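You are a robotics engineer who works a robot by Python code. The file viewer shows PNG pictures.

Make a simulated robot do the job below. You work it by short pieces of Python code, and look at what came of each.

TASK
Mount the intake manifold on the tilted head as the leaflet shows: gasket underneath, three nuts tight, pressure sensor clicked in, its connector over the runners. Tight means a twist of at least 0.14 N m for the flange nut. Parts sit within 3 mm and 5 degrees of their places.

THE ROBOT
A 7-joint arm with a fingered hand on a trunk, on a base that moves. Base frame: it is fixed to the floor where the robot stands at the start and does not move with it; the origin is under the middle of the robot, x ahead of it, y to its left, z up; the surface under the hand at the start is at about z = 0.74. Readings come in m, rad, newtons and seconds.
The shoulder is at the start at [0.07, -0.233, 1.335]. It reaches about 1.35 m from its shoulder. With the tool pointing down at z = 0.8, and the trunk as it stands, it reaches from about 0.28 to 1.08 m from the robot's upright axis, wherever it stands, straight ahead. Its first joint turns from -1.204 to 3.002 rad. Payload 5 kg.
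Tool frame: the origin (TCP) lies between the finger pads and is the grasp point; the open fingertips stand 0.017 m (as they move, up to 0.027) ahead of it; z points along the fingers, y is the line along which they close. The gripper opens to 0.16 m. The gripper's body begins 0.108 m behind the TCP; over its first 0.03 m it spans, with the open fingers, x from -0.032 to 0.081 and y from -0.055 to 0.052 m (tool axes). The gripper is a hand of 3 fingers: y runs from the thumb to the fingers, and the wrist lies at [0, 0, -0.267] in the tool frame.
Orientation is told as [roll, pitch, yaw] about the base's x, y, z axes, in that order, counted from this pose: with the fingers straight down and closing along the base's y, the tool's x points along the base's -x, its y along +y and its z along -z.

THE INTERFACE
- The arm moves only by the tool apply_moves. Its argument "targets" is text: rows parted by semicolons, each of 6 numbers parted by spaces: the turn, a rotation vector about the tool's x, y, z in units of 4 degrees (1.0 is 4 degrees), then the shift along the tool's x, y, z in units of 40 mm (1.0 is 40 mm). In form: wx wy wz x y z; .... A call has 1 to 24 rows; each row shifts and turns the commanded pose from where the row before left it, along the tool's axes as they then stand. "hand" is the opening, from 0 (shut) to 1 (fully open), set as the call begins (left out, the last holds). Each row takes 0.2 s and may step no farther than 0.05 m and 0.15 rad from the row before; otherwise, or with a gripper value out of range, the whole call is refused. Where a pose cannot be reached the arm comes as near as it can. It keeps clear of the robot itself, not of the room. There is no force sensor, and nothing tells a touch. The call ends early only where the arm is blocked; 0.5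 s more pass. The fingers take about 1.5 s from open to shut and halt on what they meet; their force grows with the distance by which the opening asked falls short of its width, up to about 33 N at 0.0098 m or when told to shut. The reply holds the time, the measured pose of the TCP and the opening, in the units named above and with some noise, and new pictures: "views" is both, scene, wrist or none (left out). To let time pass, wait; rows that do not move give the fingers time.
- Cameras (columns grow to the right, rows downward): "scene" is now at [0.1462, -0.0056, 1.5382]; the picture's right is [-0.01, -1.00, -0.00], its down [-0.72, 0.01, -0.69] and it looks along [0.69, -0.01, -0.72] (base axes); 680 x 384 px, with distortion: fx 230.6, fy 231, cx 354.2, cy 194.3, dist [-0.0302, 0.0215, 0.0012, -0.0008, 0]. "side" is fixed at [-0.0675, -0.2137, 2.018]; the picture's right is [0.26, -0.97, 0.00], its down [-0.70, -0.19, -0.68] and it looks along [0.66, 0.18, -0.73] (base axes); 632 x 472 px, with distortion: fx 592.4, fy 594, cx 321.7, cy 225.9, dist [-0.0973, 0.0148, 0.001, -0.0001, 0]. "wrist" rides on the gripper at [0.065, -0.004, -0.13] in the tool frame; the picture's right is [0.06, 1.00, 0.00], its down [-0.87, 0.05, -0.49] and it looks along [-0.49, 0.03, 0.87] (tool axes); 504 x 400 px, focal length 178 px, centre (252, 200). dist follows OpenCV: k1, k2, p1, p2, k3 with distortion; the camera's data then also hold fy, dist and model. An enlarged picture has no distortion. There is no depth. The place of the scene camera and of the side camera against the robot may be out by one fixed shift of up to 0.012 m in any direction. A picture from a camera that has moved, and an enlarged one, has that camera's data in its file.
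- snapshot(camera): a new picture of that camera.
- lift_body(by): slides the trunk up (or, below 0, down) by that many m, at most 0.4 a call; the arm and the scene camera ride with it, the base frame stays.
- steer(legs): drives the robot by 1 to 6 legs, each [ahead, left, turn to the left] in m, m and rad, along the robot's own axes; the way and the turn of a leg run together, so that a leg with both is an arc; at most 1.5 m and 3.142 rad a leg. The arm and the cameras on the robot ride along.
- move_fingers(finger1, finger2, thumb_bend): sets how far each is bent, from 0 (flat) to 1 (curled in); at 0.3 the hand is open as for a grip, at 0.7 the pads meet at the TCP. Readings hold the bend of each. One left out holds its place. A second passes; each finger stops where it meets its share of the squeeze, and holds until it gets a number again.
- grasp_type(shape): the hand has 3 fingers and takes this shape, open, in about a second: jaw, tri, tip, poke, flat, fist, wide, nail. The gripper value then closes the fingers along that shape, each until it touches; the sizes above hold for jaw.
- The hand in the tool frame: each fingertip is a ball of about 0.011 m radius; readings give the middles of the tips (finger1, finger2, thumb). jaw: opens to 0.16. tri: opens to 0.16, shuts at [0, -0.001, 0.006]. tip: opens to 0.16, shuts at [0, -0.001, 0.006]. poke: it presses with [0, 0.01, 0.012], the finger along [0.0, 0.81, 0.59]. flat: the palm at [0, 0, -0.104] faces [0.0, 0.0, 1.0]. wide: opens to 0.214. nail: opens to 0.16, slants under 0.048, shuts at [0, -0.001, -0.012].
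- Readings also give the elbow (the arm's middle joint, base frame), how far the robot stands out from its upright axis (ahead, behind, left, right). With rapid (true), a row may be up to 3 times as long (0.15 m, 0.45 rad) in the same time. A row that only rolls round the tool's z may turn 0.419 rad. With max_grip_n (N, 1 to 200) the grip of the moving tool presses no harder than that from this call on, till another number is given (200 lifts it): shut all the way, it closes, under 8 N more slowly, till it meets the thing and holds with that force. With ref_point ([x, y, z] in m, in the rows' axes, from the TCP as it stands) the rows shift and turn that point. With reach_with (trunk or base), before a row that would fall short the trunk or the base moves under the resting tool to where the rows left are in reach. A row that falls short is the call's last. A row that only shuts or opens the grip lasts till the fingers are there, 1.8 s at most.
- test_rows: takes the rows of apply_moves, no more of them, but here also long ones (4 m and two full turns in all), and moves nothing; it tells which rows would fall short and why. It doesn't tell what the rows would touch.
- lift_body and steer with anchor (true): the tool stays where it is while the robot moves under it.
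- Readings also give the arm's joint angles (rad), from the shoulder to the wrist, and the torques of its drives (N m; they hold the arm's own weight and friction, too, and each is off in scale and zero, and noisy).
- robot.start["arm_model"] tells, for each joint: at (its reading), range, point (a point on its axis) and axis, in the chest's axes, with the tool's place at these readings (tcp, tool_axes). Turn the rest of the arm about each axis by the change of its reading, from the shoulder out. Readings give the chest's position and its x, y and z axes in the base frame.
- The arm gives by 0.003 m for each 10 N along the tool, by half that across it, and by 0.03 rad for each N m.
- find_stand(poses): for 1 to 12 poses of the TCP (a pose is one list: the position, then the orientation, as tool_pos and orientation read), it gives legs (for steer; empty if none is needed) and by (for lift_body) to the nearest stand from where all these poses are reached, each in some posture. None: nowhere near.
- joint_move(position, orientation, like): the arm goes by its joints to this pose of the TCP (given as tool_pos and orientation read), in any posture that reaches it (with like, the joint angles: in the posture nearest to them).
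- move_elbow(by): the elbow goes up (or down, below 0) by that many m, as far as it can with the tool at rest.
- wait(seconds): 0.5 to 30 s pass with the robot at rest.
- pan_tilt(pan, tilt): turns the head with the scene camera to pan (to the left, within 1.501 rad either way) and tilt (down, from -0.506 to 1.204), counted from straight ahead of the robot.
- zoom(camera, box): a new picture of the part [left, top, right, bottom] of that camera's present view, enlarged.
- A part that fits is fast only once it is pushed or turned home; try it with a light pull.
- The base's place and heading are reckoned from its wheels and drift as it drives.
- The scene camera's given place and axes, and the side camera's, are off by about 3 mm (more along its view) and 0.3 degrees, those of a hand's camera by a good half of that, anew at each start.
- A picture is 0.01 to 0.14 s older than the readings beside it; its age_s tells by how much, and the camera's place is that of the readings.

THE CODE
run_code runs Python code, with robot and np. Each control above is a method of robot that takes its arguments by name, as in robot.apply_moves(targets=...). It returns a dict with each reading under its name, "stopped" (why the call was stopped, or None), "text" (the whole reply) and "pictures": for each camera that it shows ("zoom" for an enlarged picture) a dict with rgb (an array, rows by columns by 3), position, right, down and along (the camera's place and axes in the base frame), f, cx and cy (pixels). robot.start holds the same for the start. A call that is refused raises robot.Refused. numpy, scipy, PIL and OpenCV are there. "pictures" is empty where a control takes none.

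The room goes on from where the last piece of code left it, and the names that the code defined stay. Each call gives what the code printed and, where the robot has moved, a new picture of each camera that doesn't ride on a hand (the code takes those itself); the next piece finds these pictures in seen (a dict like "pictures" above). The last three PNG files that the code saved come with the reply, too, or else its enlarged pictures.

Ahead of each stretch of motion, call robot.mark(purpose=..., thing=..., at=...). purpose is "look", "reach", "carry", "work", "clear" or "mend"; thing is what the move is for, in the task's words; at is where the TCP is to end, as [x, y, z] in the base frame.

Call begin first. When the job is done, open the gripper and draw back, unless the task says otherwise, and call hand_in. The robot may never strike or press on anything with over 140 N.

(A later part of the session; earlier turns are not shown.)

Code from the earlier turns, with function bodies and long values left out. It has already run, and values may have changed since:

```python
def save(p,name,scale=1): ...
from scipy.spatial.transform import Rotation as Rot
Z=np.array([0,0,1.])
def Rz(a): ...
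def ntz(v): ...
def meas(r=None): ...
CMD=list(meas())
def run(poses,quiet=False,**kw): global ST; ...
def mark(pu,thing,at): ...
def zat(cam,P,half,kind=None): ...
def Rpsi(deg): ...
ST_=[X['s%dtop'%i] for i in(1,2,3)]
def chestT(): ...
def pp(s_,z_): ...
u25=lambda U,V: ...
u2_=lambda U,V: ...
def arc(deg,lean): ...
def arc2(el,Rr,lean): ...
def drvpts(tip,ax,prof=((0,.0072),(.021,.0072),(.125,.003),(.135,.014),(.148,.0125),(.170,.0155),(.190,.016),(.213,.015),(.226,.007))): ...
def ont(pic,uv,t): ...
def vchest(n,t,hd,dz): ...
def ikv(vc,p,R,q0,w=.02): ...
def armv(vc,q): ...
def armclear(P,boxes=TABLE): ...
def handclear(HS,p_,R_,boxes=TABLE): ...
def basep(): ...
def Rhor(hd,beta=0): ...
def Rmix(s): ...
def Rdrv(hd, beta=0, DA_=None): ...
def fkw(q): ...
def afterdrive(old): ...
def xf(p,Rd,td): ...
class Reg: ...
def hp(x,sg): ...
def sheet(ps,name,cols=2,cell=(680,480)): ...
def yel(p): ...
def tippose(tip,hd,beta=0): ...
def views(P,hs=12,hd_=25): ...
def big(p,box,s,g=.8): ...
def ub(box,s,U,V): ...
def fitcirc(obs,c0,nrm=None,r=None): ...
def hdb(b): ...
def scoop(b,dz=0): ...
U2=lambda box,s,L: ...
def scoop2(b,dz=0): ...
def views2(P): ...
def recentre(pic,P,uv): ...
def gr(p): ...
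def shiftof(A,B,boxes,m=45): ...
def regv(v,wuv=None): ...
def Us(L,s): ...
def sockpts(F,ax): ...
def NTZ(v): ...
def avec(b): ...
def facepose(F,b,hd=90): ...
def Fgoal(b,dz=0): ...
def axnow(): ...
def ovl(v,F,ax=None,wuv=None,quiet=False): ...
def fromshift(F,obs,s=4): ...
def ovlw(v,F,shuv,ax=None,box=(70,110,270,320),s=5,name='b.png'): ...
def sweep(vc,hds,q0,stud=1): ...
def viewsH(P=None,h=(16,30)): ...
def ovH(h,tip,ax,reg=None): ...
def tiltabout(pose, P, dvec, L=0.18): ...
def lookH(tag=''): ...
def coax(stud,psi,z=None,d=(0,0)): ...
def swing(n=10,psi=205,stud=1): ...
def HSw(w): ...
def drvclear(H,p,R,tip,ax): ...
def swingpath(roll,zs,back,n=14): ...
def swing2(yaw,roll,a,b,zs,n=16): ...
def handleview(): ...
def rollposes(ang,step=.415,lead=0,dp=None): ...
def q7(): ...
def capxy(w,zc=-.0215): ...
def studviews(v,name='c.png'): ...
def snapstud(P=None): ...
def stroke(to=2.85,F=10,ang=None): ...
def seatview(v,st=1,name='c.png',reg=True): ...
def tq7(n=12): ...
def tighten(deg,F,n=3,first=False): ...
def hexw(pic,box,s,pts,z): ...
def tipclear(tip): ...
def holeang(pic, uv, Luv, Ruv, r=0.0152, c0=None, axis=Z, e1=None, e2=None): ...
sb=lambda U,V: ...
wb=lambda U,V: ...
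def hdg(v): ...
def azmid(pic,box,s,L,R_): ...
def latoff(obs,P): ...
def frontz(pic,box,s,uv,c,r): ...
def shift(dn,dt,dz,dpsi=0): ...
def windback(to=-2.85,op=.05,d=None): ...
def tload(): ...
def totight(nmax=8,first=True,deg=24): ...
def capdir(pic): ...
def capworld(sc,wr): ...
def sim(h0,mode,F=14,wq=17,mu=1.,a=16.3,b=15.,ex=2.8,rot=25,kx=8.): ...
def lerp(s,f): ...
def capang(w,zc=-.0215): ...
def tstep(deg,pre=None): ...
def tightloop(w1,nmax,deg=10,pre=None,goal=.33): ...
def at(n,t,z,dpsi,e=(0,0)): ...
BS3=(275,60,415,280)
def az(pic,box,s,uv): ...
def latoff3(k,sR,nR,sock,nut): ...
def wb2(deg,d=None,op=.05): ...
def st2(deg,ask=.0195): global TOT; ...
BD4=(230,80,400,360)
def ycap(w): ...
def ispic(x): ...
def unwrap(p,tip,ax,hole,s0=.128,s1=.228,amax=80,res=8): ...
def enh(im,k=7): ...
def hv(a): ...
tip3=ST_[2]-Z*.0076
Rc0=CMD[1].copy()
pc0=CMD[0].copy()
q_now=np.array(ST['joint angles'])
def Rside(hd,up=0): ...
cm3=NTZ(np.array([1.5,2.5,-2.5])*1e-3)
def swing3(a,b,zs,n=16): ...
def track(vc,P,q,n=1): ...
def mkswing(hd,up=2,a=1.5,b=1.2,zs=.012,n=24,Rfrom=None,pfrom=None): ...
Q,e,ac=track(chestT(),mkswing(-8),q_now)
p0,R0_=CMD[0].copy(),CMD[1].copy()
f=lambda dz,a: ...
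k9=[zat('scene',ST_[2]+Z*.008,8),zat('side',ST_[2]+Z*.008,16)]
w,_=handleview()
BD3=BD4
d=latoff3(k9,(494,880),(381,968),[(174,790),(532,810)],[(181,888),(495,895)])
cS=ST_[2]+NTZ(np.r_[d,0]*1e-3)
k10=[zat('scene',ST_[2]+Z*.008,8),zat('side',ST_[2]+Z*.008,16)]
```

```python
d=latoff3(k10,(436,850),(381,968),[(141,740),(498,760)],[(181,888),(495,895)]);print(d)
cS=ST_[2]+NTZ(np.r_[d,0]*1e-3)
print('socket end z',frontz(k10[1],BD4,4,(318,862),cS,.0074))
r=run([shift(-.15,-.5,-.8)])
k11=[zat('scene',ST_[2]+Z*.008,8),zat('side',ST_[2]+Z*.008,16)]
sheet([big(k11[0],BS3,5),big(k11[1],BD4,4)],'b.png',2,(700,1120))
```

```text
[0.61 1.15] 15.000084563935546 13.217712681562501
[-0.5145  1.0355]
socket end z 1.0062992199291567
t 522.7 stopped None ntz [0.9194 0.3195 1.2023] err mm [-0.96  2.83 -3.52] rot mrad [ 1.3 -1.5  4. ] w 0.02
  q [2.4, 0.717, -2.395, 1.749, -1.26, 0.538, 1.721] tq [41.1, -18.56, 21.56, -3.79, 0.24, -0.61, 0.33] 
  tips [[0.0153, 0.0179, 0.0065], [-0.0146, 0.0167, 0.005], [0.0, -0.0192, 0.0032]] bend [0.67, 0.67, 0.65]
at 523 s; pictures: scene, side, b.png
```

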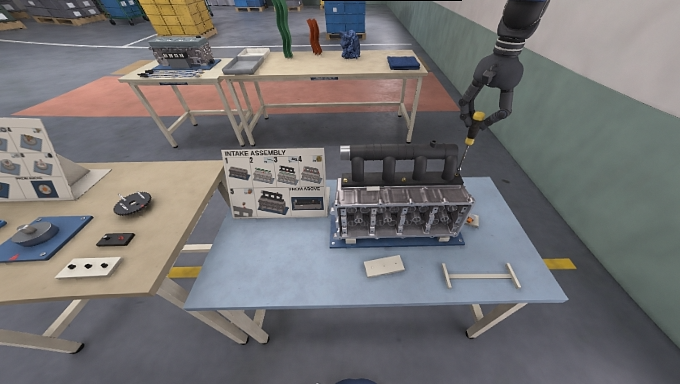

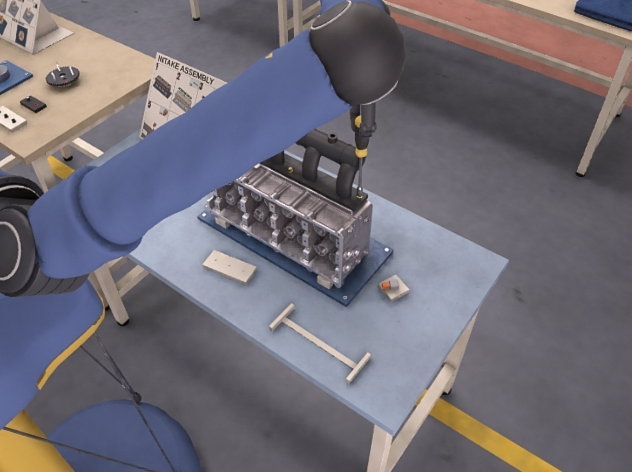

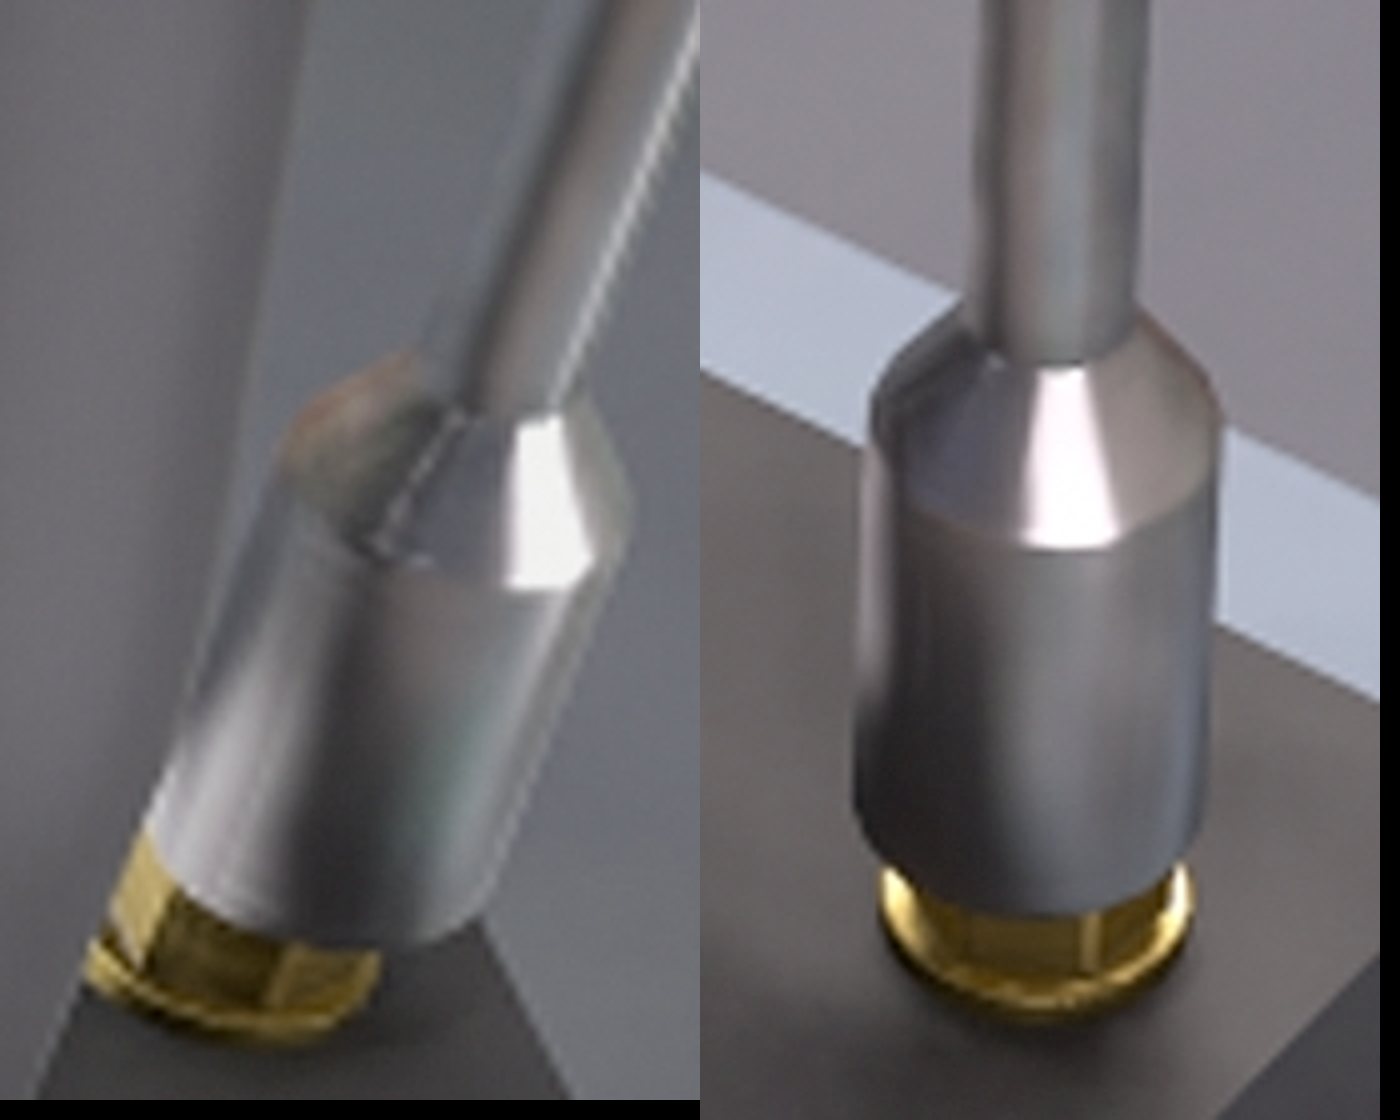

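```python
d=latoff3(k11,(490,900),(381,968),[(152,795),(508,815)],[(181,888),(495,895)]);print(d)
cS=ST_[2]+NTZ(np.r_[d,0]*1e-3)
print('socket end z',frontz(k11[1],BD4,4,(330,918),cS,.0074))
w2,_=handleview();print(capxy(w2),capang(w2),capxy(w))
sheet([big(w,(200,10,320,130),6),big(w2,(200,10,320,130),6)],'a.png',2,(720,720));sheet([w,w2],'b.png',2,(504,400))
```

```text
[-2.34  0.57] 14.981143051748818 13.217712681562501
[-2.7785 -1.019 ]
socket end z 1.0059876756024948
(array([4.05, 1.9 ]), 21850) -17.1 (array([3.88, 1.74]), 21824)
at 523 s; pictures: a.png, b.png
```

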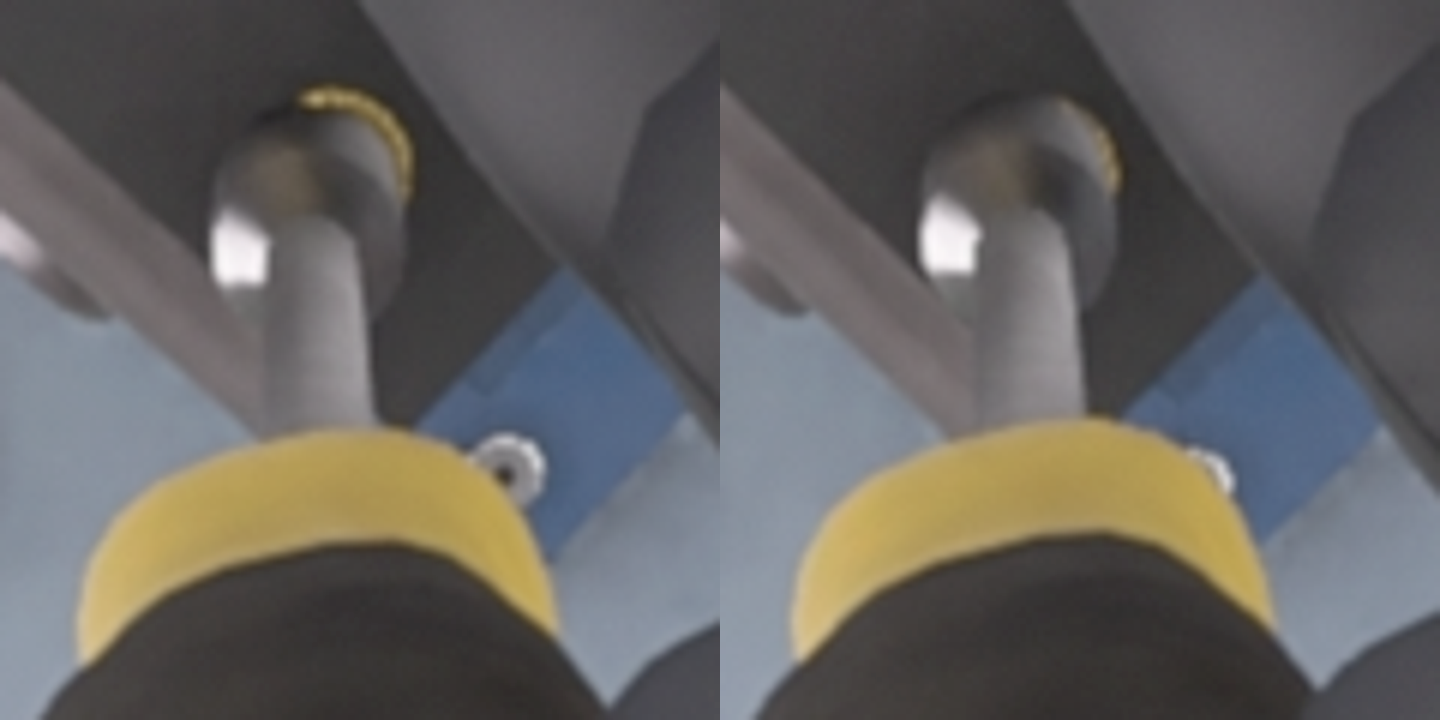

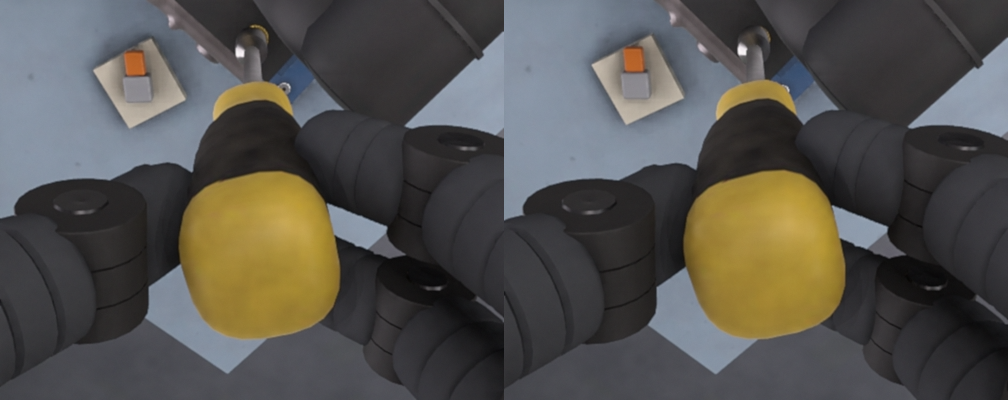

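```python
r=run([shift(1.1,.1,-.3)])
k12=[zat('scene',ST_[2]+Z*.008,8),zat('side',ST_[2]+Z*.008,16)]
sheet([big(k12[0],BS3,5),big(k12[1],BD4,4)],'b.png',2,(700,1120))
```

```text
t 523.9 stopped None ntz [0.9212 0.3195 1.2039] err mm [-0.26  2.67 -1.62] rot mrad [ 0. -0.  4.] w 0.0186
  q [2.398, 0.714, -2.395, 1.745, -1.26, 0.539, 1.719] tq [40.27, -17.08, 20.55, -2.73, 0.26, -0.47, 0.45] 
  tips [[0.0153, 0.0179, 0.0065], [-0.0147, 0.0173, 0.0058], [-0.0006, -0.0198, 0.0037]] bend [0.66, 0.67, 0.65]
at 524 s; pictures: scene, side, b.png
```

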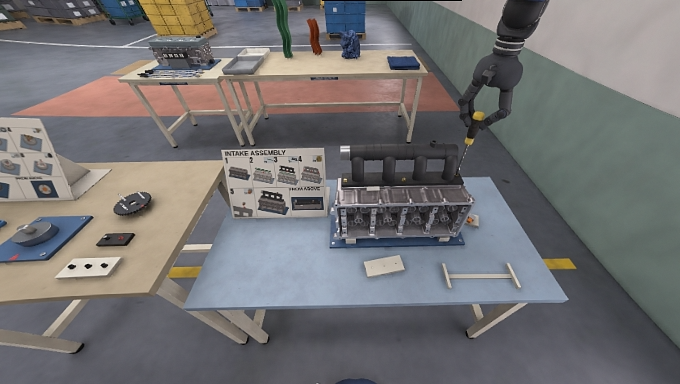

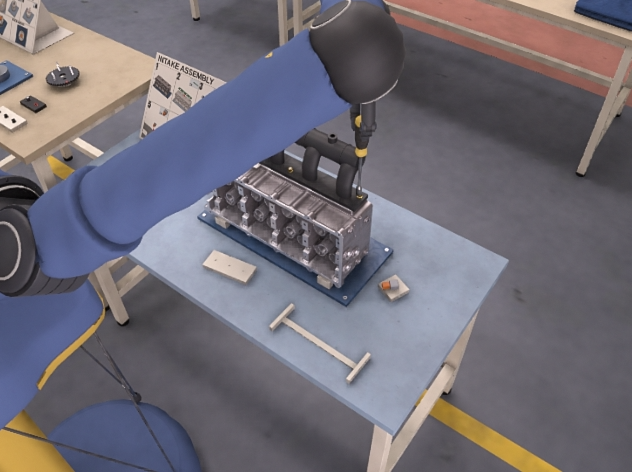

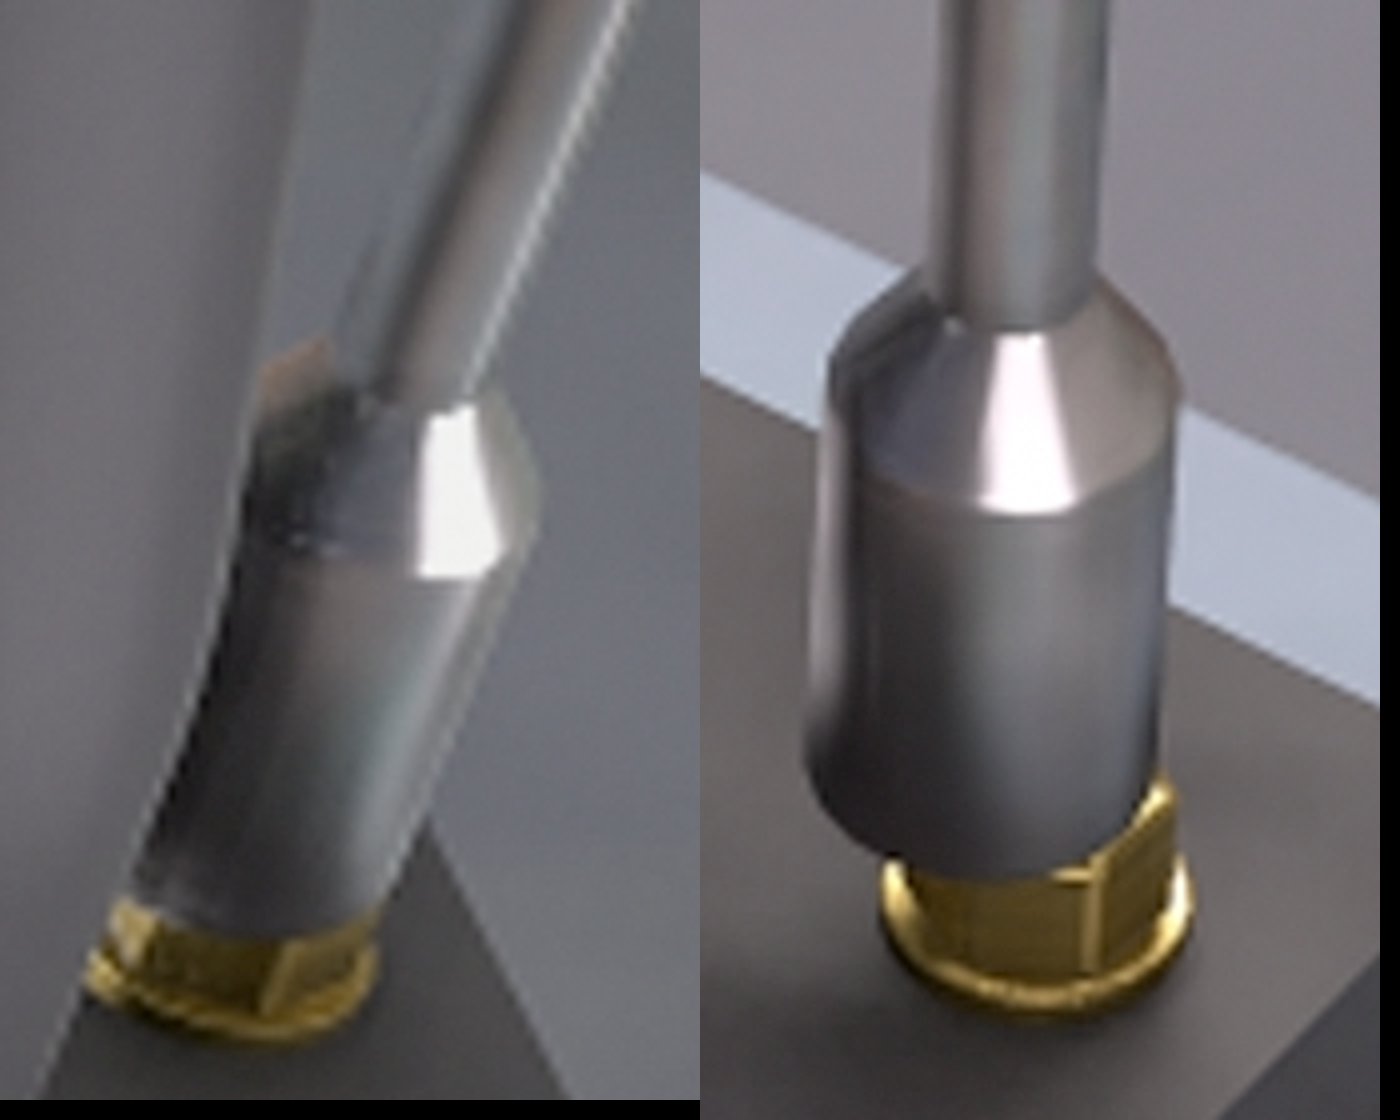

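```python
d=latoff3(k12,(398,890),(378,968),[(103,755),(460,775)],[(181,888),(495,895)]);print(d)
cS=ST_[2]+NTZ(np.r_[d,0]*1e-3)
print('socket end z',frontz(k12[1],BD4,4,(282,881),cS,.0074))
w3,_=handleview();print(capxy(w3),capang(w3),capxy(w2))
sheet([big(w2,(200,10,320,130),6),big(w3,(200,10,320,130),6)],'a.png',2,(720,720));sheet([w,w2,w3],'b.png',3,(504,400))
hG=zat('scene',ST_[2]+Z*.2,24);save(hG,'c.png',1.5)
```

```text
[1.31 2.7 ] 15.009555801250263 13.217712681562501
[-1.3113  2.3677]
socket end z 1.0050637916589136
(array([4.  , 1.75]), 21664) -16.4 (array([4.05, 1.9 ]), 21850)
at 524 s; pictures: a.png, b.png, c.png
```

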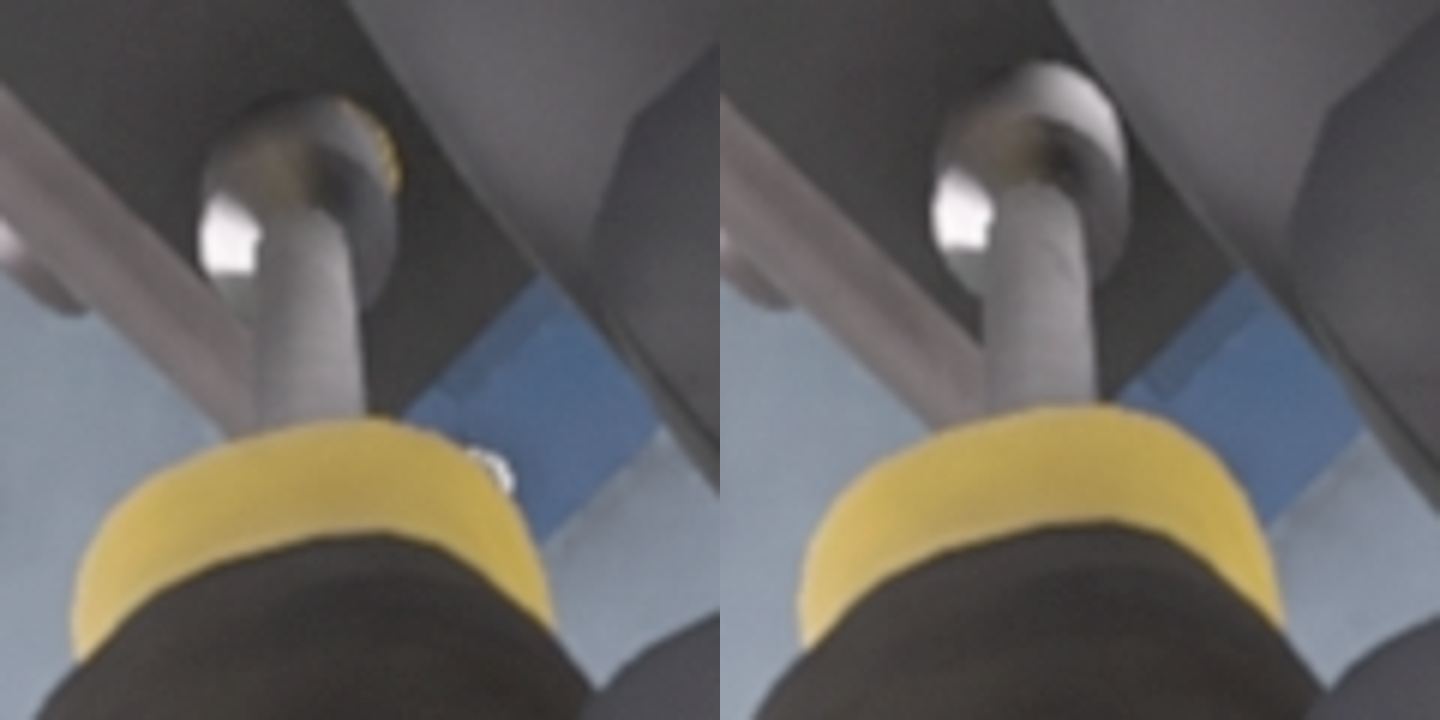

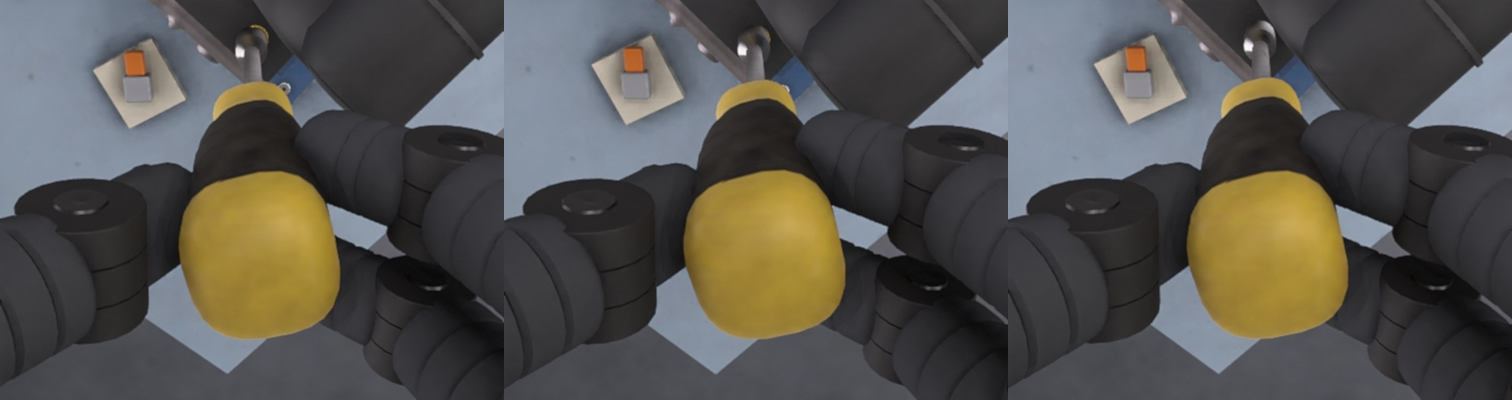

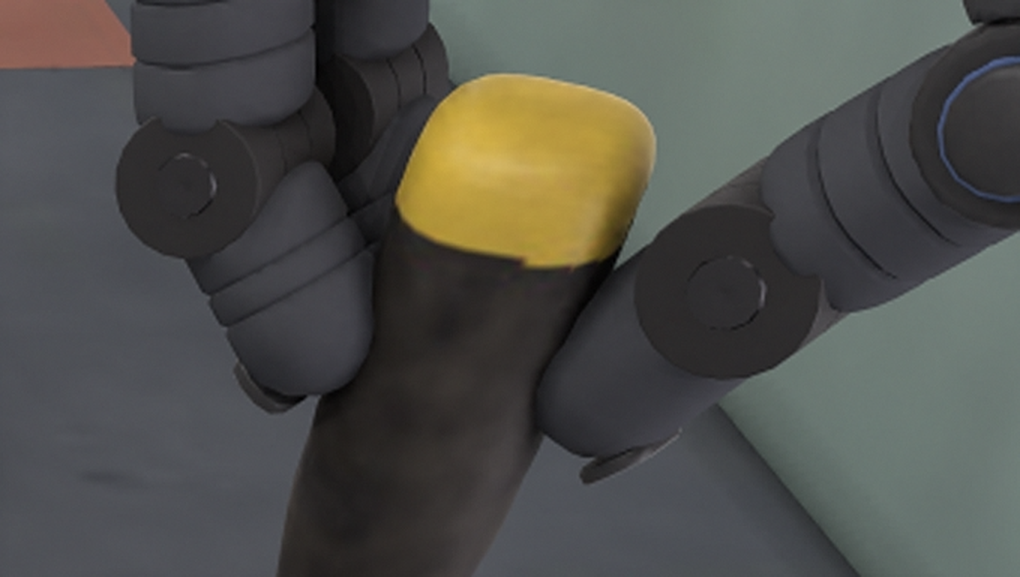

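```python
r=run([shift(1.4,-1.3,.2)])
k13=[zat('scene',ST_[2]+Z*.008,8),zat('side',ST_[2]+Z*.008,16)]
sheet([big(k13[0],BS3,5),big(k13[1],BD4,4)],'b.png',2,(700,1120))
```

```text
t 524.6 stopped None ntz [0.923  0.3187 1.2034] err mm [ 0.17  3.19 -2.32] rot mrad [ 0. -0.  4.] w 0.0178
  q [2.396, 0.712, -2.396, 1.738, -1.26, 0.541, 1.714] tq [40.2, -17.64, 20.8, -3.04, 0.38, -0.72, 0.45] 
  tips [[0.0153, 0.0179, 0.0065], [-0.0147, 0.0176, 0.0057], [-0.0006, -0.0198, 0.0037]] bend [0.66, 0.66, 0.65]
at 525 s; pictures: scene, side, b.png
```

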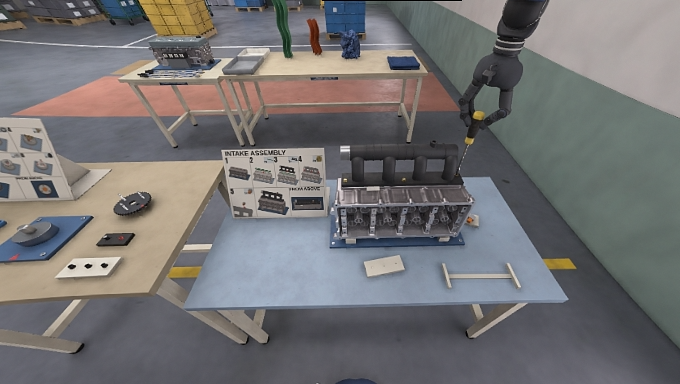

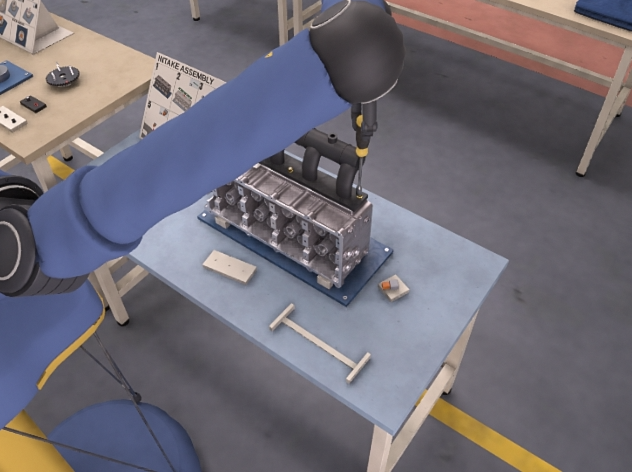

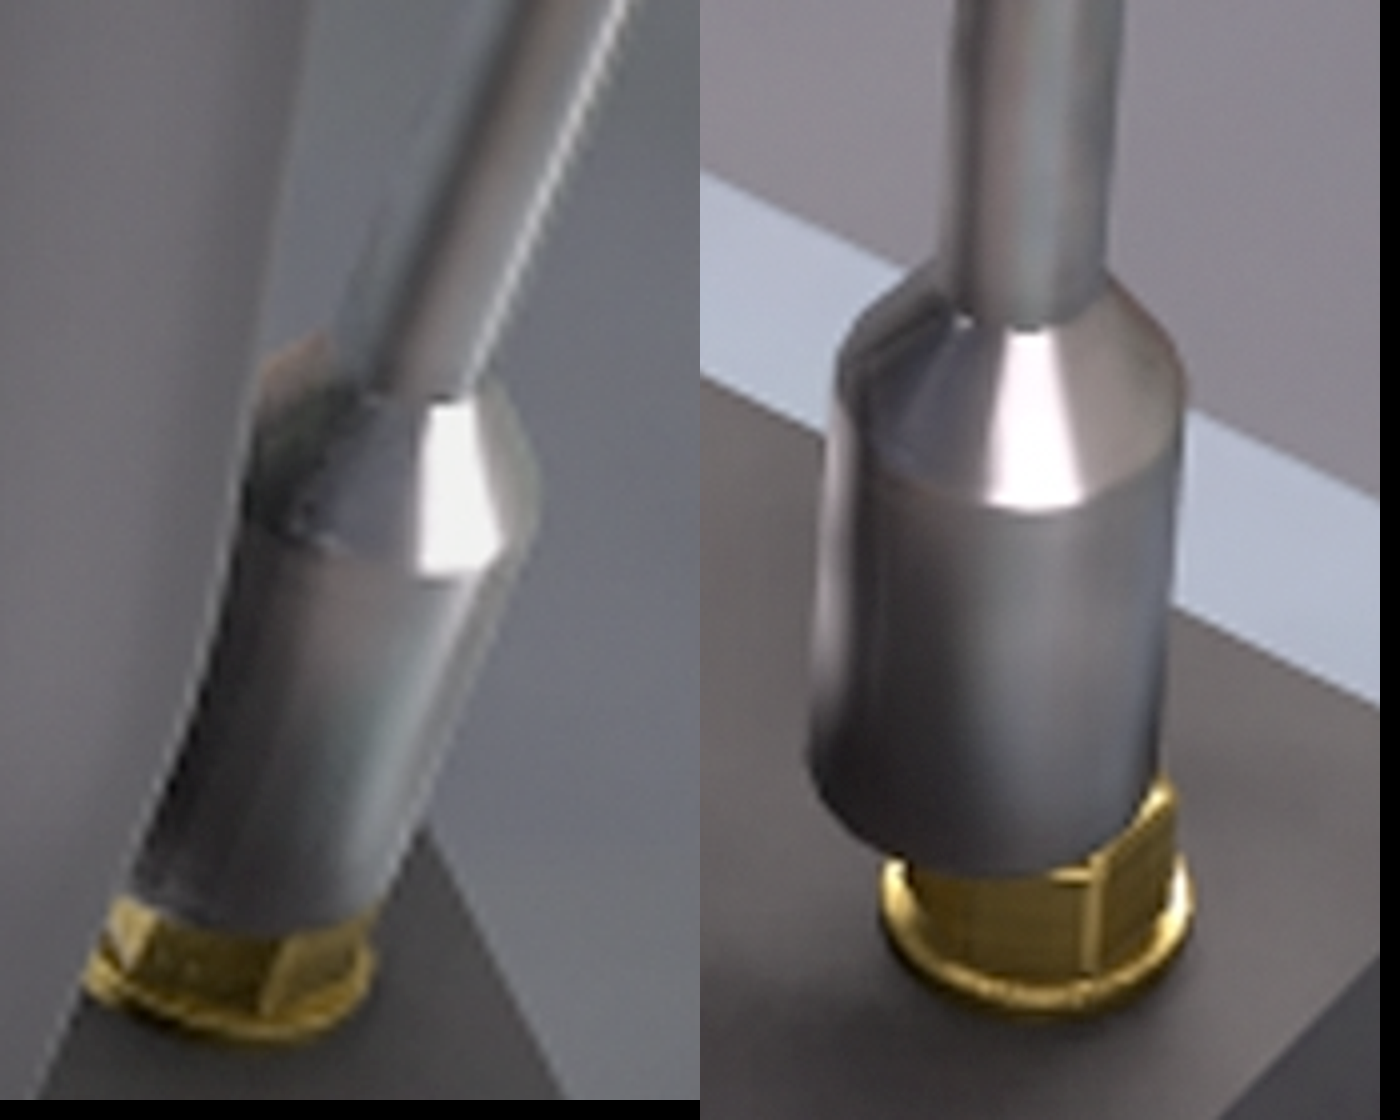

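```python
w4,_=handleview();print(capxy(w4),capang(w4),capxy(w3))
sheet([big(w,(200,10,320,130),5),big(w3,(200,10,320,130),5),big(w4,(200,10,320,130),5)],'a.png',3,(600,600));sheet([w,w3,w4],'b.png',3,(504,400))
d=latoff3(k13,(398,890),(378,968),[(106,755),(463,775)],[(181,888),(495,895)]);print(d)
print('socket end z',frontz(k13[1],BD4,4,(285,880),ST_[2]+NTZ(np.r_[d,0]*1e-3),.0074), 'nut top', frontz(k13[1],BD4,4,(392,875),ST_[2],.0057*np.cos(np.radians(25))))
```

```text
(array([3.77, 1.92]), 21618) -17.1 (array([4.  , 1.75]), 21664)
[1.31 2.58] 15.009322969594448 13.217712681562501
[-1.1922  2.2929]
socket end z 1.0050716087605485 nut top 1.003753275089493
at 525 s; pictures: a.png, b.png
```

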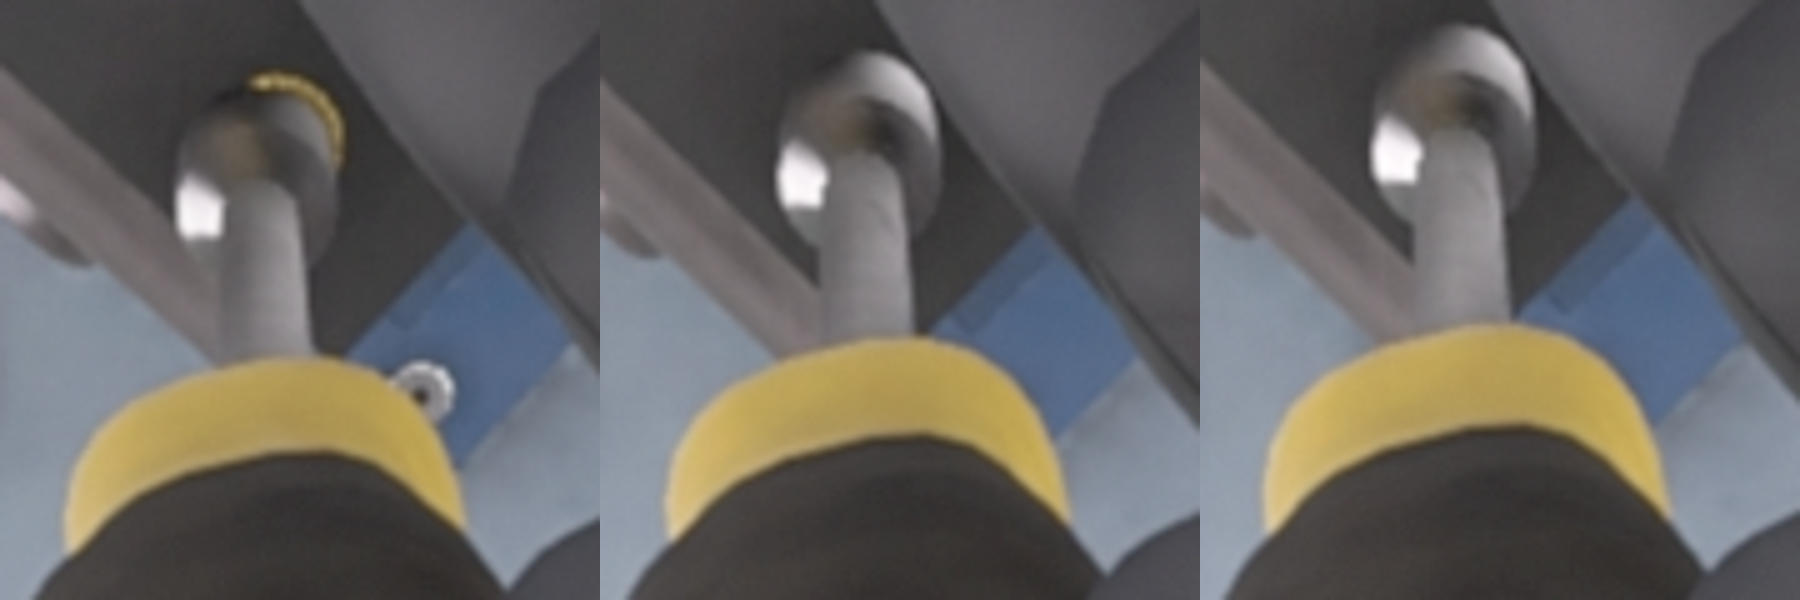

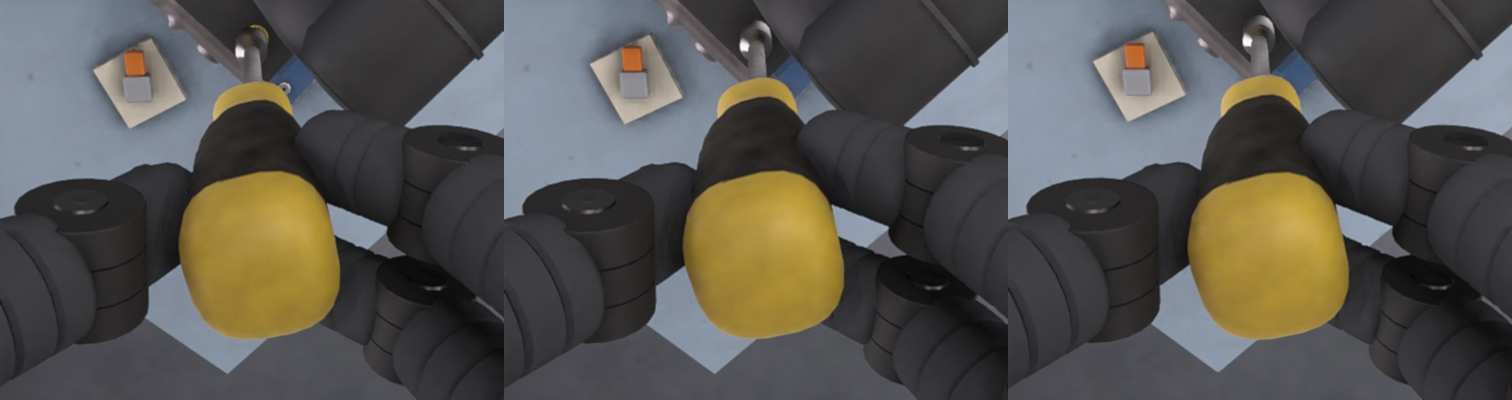

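```python
r=run([shift(0,0,1.5)])
k14=[zat('scene',ST_[2]+Z*.008,8),zat('side',ST_[2]+Z*.008,16)]
sheet([big(k14[0],BS3,5),big(k14[1],BD4,4)],'b.png',2,(700,1120))
w5,_=handleview();print(capxy(w5),capang(w5))
sheet([big(w3,(200,0,320,120),5),big(w4,(200,0,320,120),5),big(w5,(200,0,320,120),5)],'a.png',3,(600,600))
```

```text
t 525.3 stopped None ntz [0.9237 0.3183 1.204 ] err mm [ 0.82  2.77 -3.22] rot mrad [ 1.3 -1.5  4. ] w 0.0178
  q [2.396, 0.712, -2.395, 1.738, -1.262, 0.541, 1.712] tq [43.54, -16.75, 22.0, -5.1, 0.23, -0.54, 0.35] 
  tips [[0.0141, 0.0191, 0.006], [-0.0147, 0.0176, 0.0057], [0.0002, -0.0202, 0.0042]] bend [0.66, 0.66, 0.65]
(array([4.14, 1.72]), 21521) -17.0
at 525 s; pictures: scene, side, b.png, a.png
```

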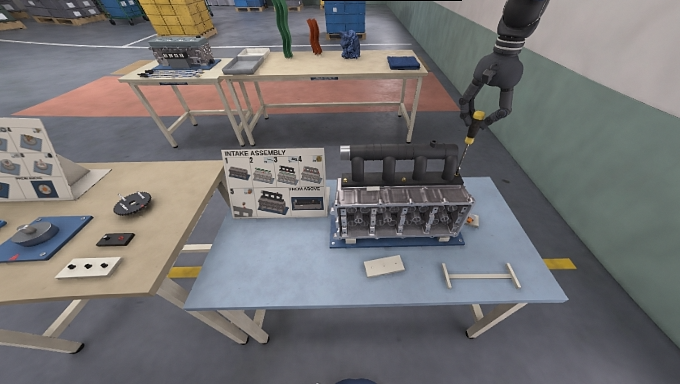

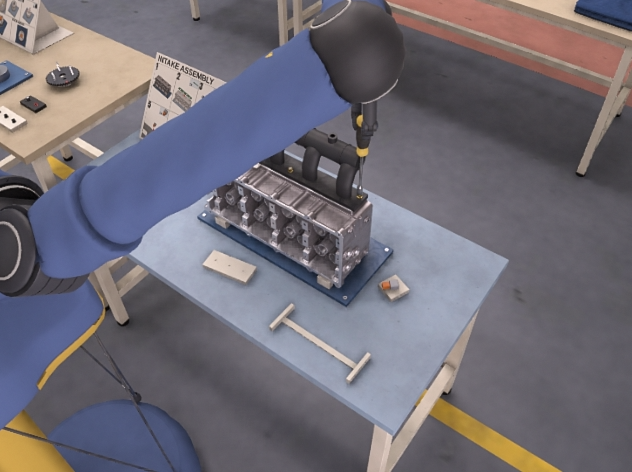

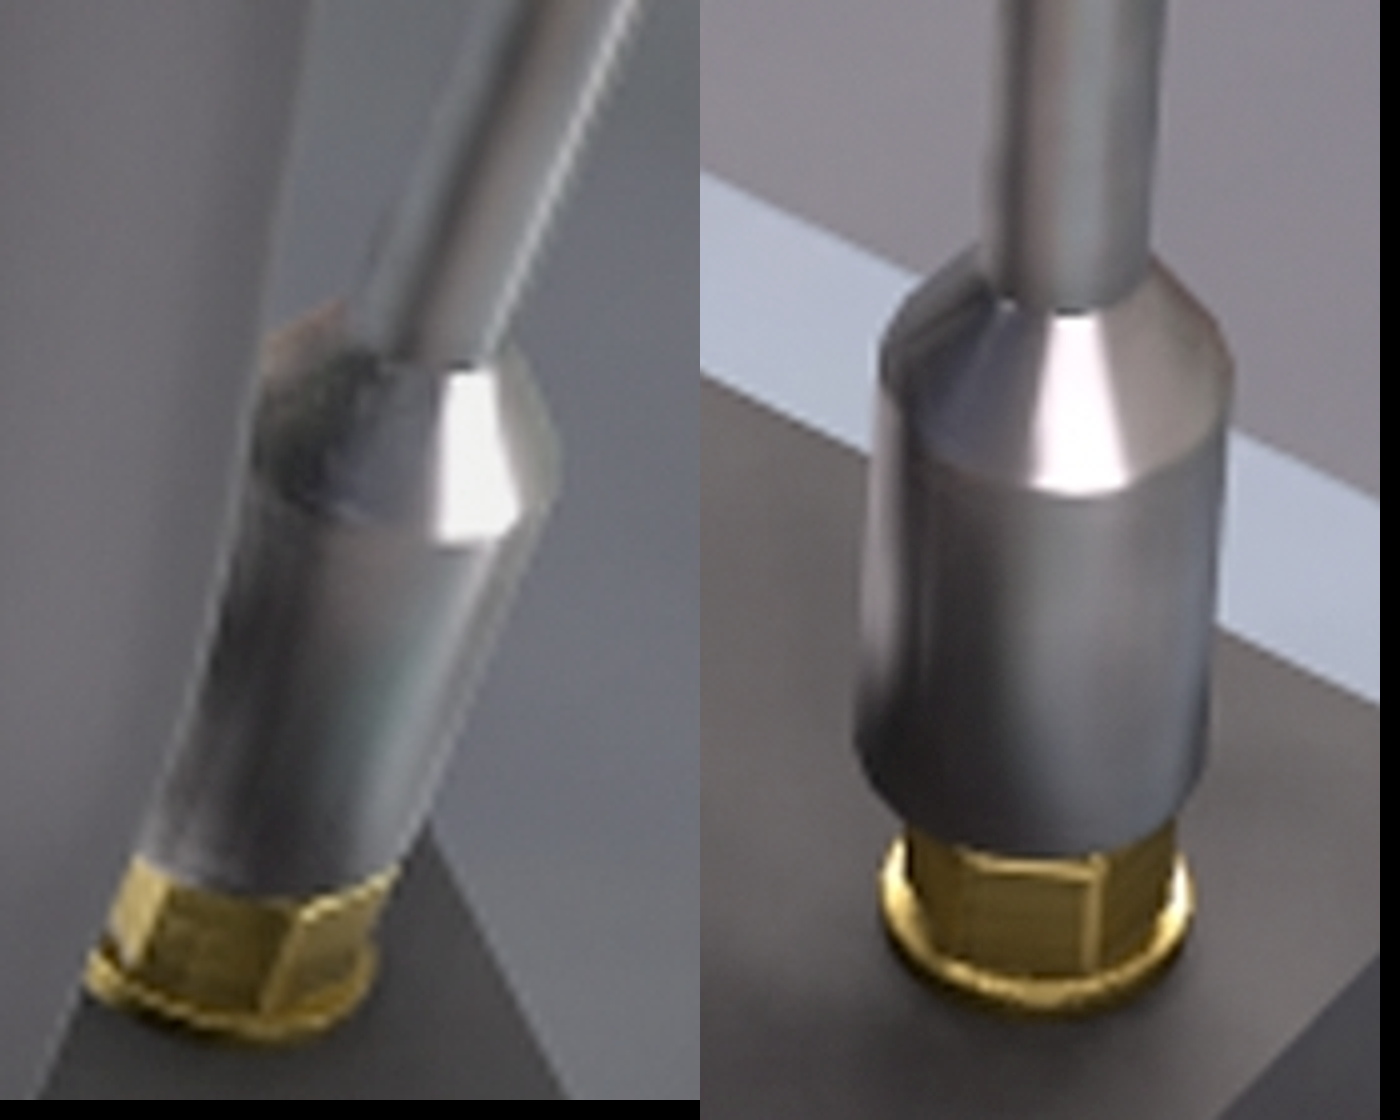

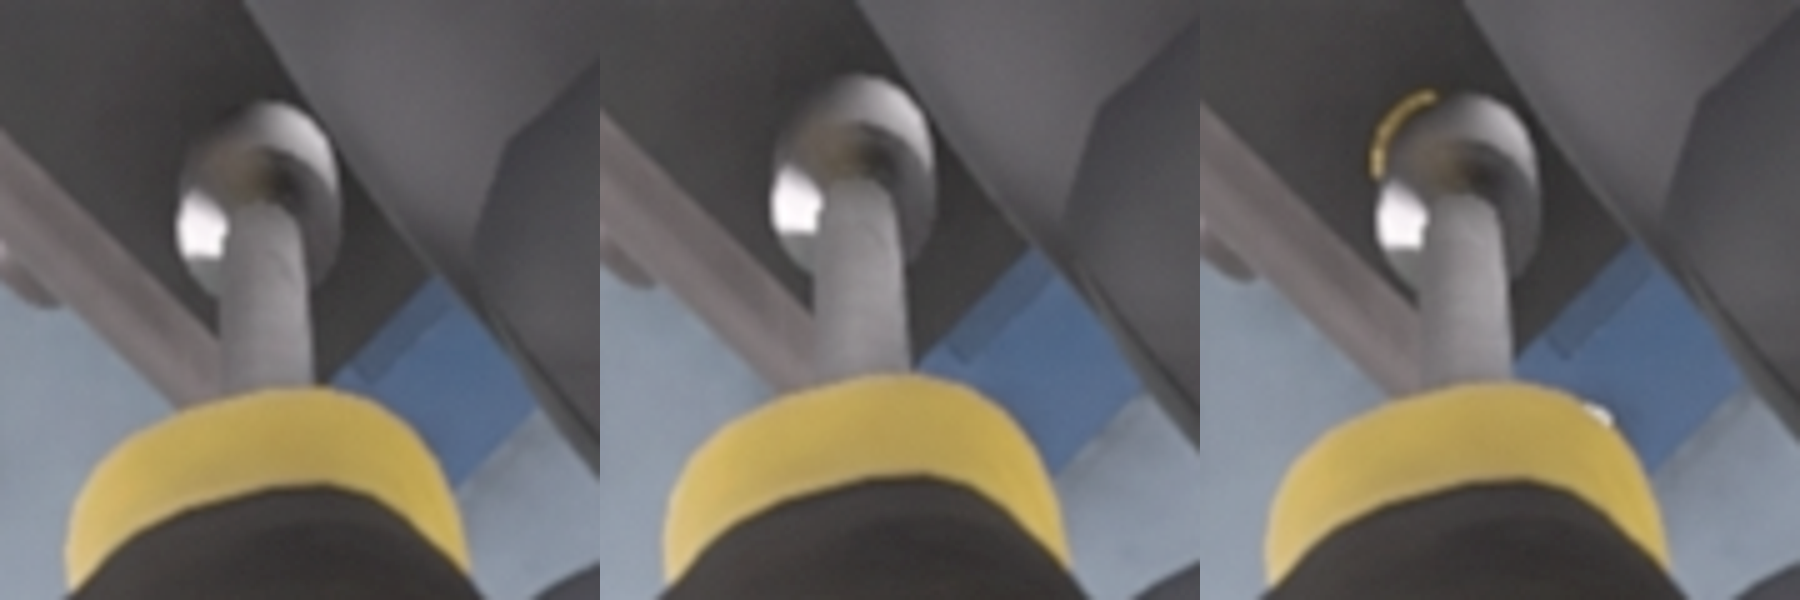

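```python
d=latoff3(k14,(422,835),(378,968),[(152,735),(509,755)],[(181,888),(495,895)]);print(d)
print('socket end z',frontz(k14[1],BD4,4,(330,858),ST_[2]+NTZ(np.r_[d,0]*1e-3),.0074))
r=run([shift(-.3*d[0],-.3*d[1],-.6)])
k15=[zat('scene',ST_[2]+Z*.008,8),zat('side',ST_[2]+Z*.008,16)]
sheet([big(k15[0],BS3,5),big(k15[1],BD4,4)],'b.png',2,(700,1120))
```

```text
[1.28 0.71] 14.997048562091834 13.217712681562501
[0.5614 1.1638]
socket end z 1.005624907844539
t 526.0 stopped None ntz [0.9232 0.318  1.2036] err mm [ 0.55  2.87 -3.02] rot mrad [ 1.3 -1.5  4. ] w 0.0171
  q [2.398, 0.714, -2.395, 1.74, -1.262, 0.541, 1.714] tq [40.47, -17.84, 22.12, -4.02, 0.29, -0.53, 0.46] 
  tips [[0.0141, 0.0191, 0.006], [-0.0147, 0.0176, 0.0057], [0.0002, -0.0202, 0.0042]] bend [0.66, 0.66, 0.66]
at 526 s; pictures: scene, side, b.png
```

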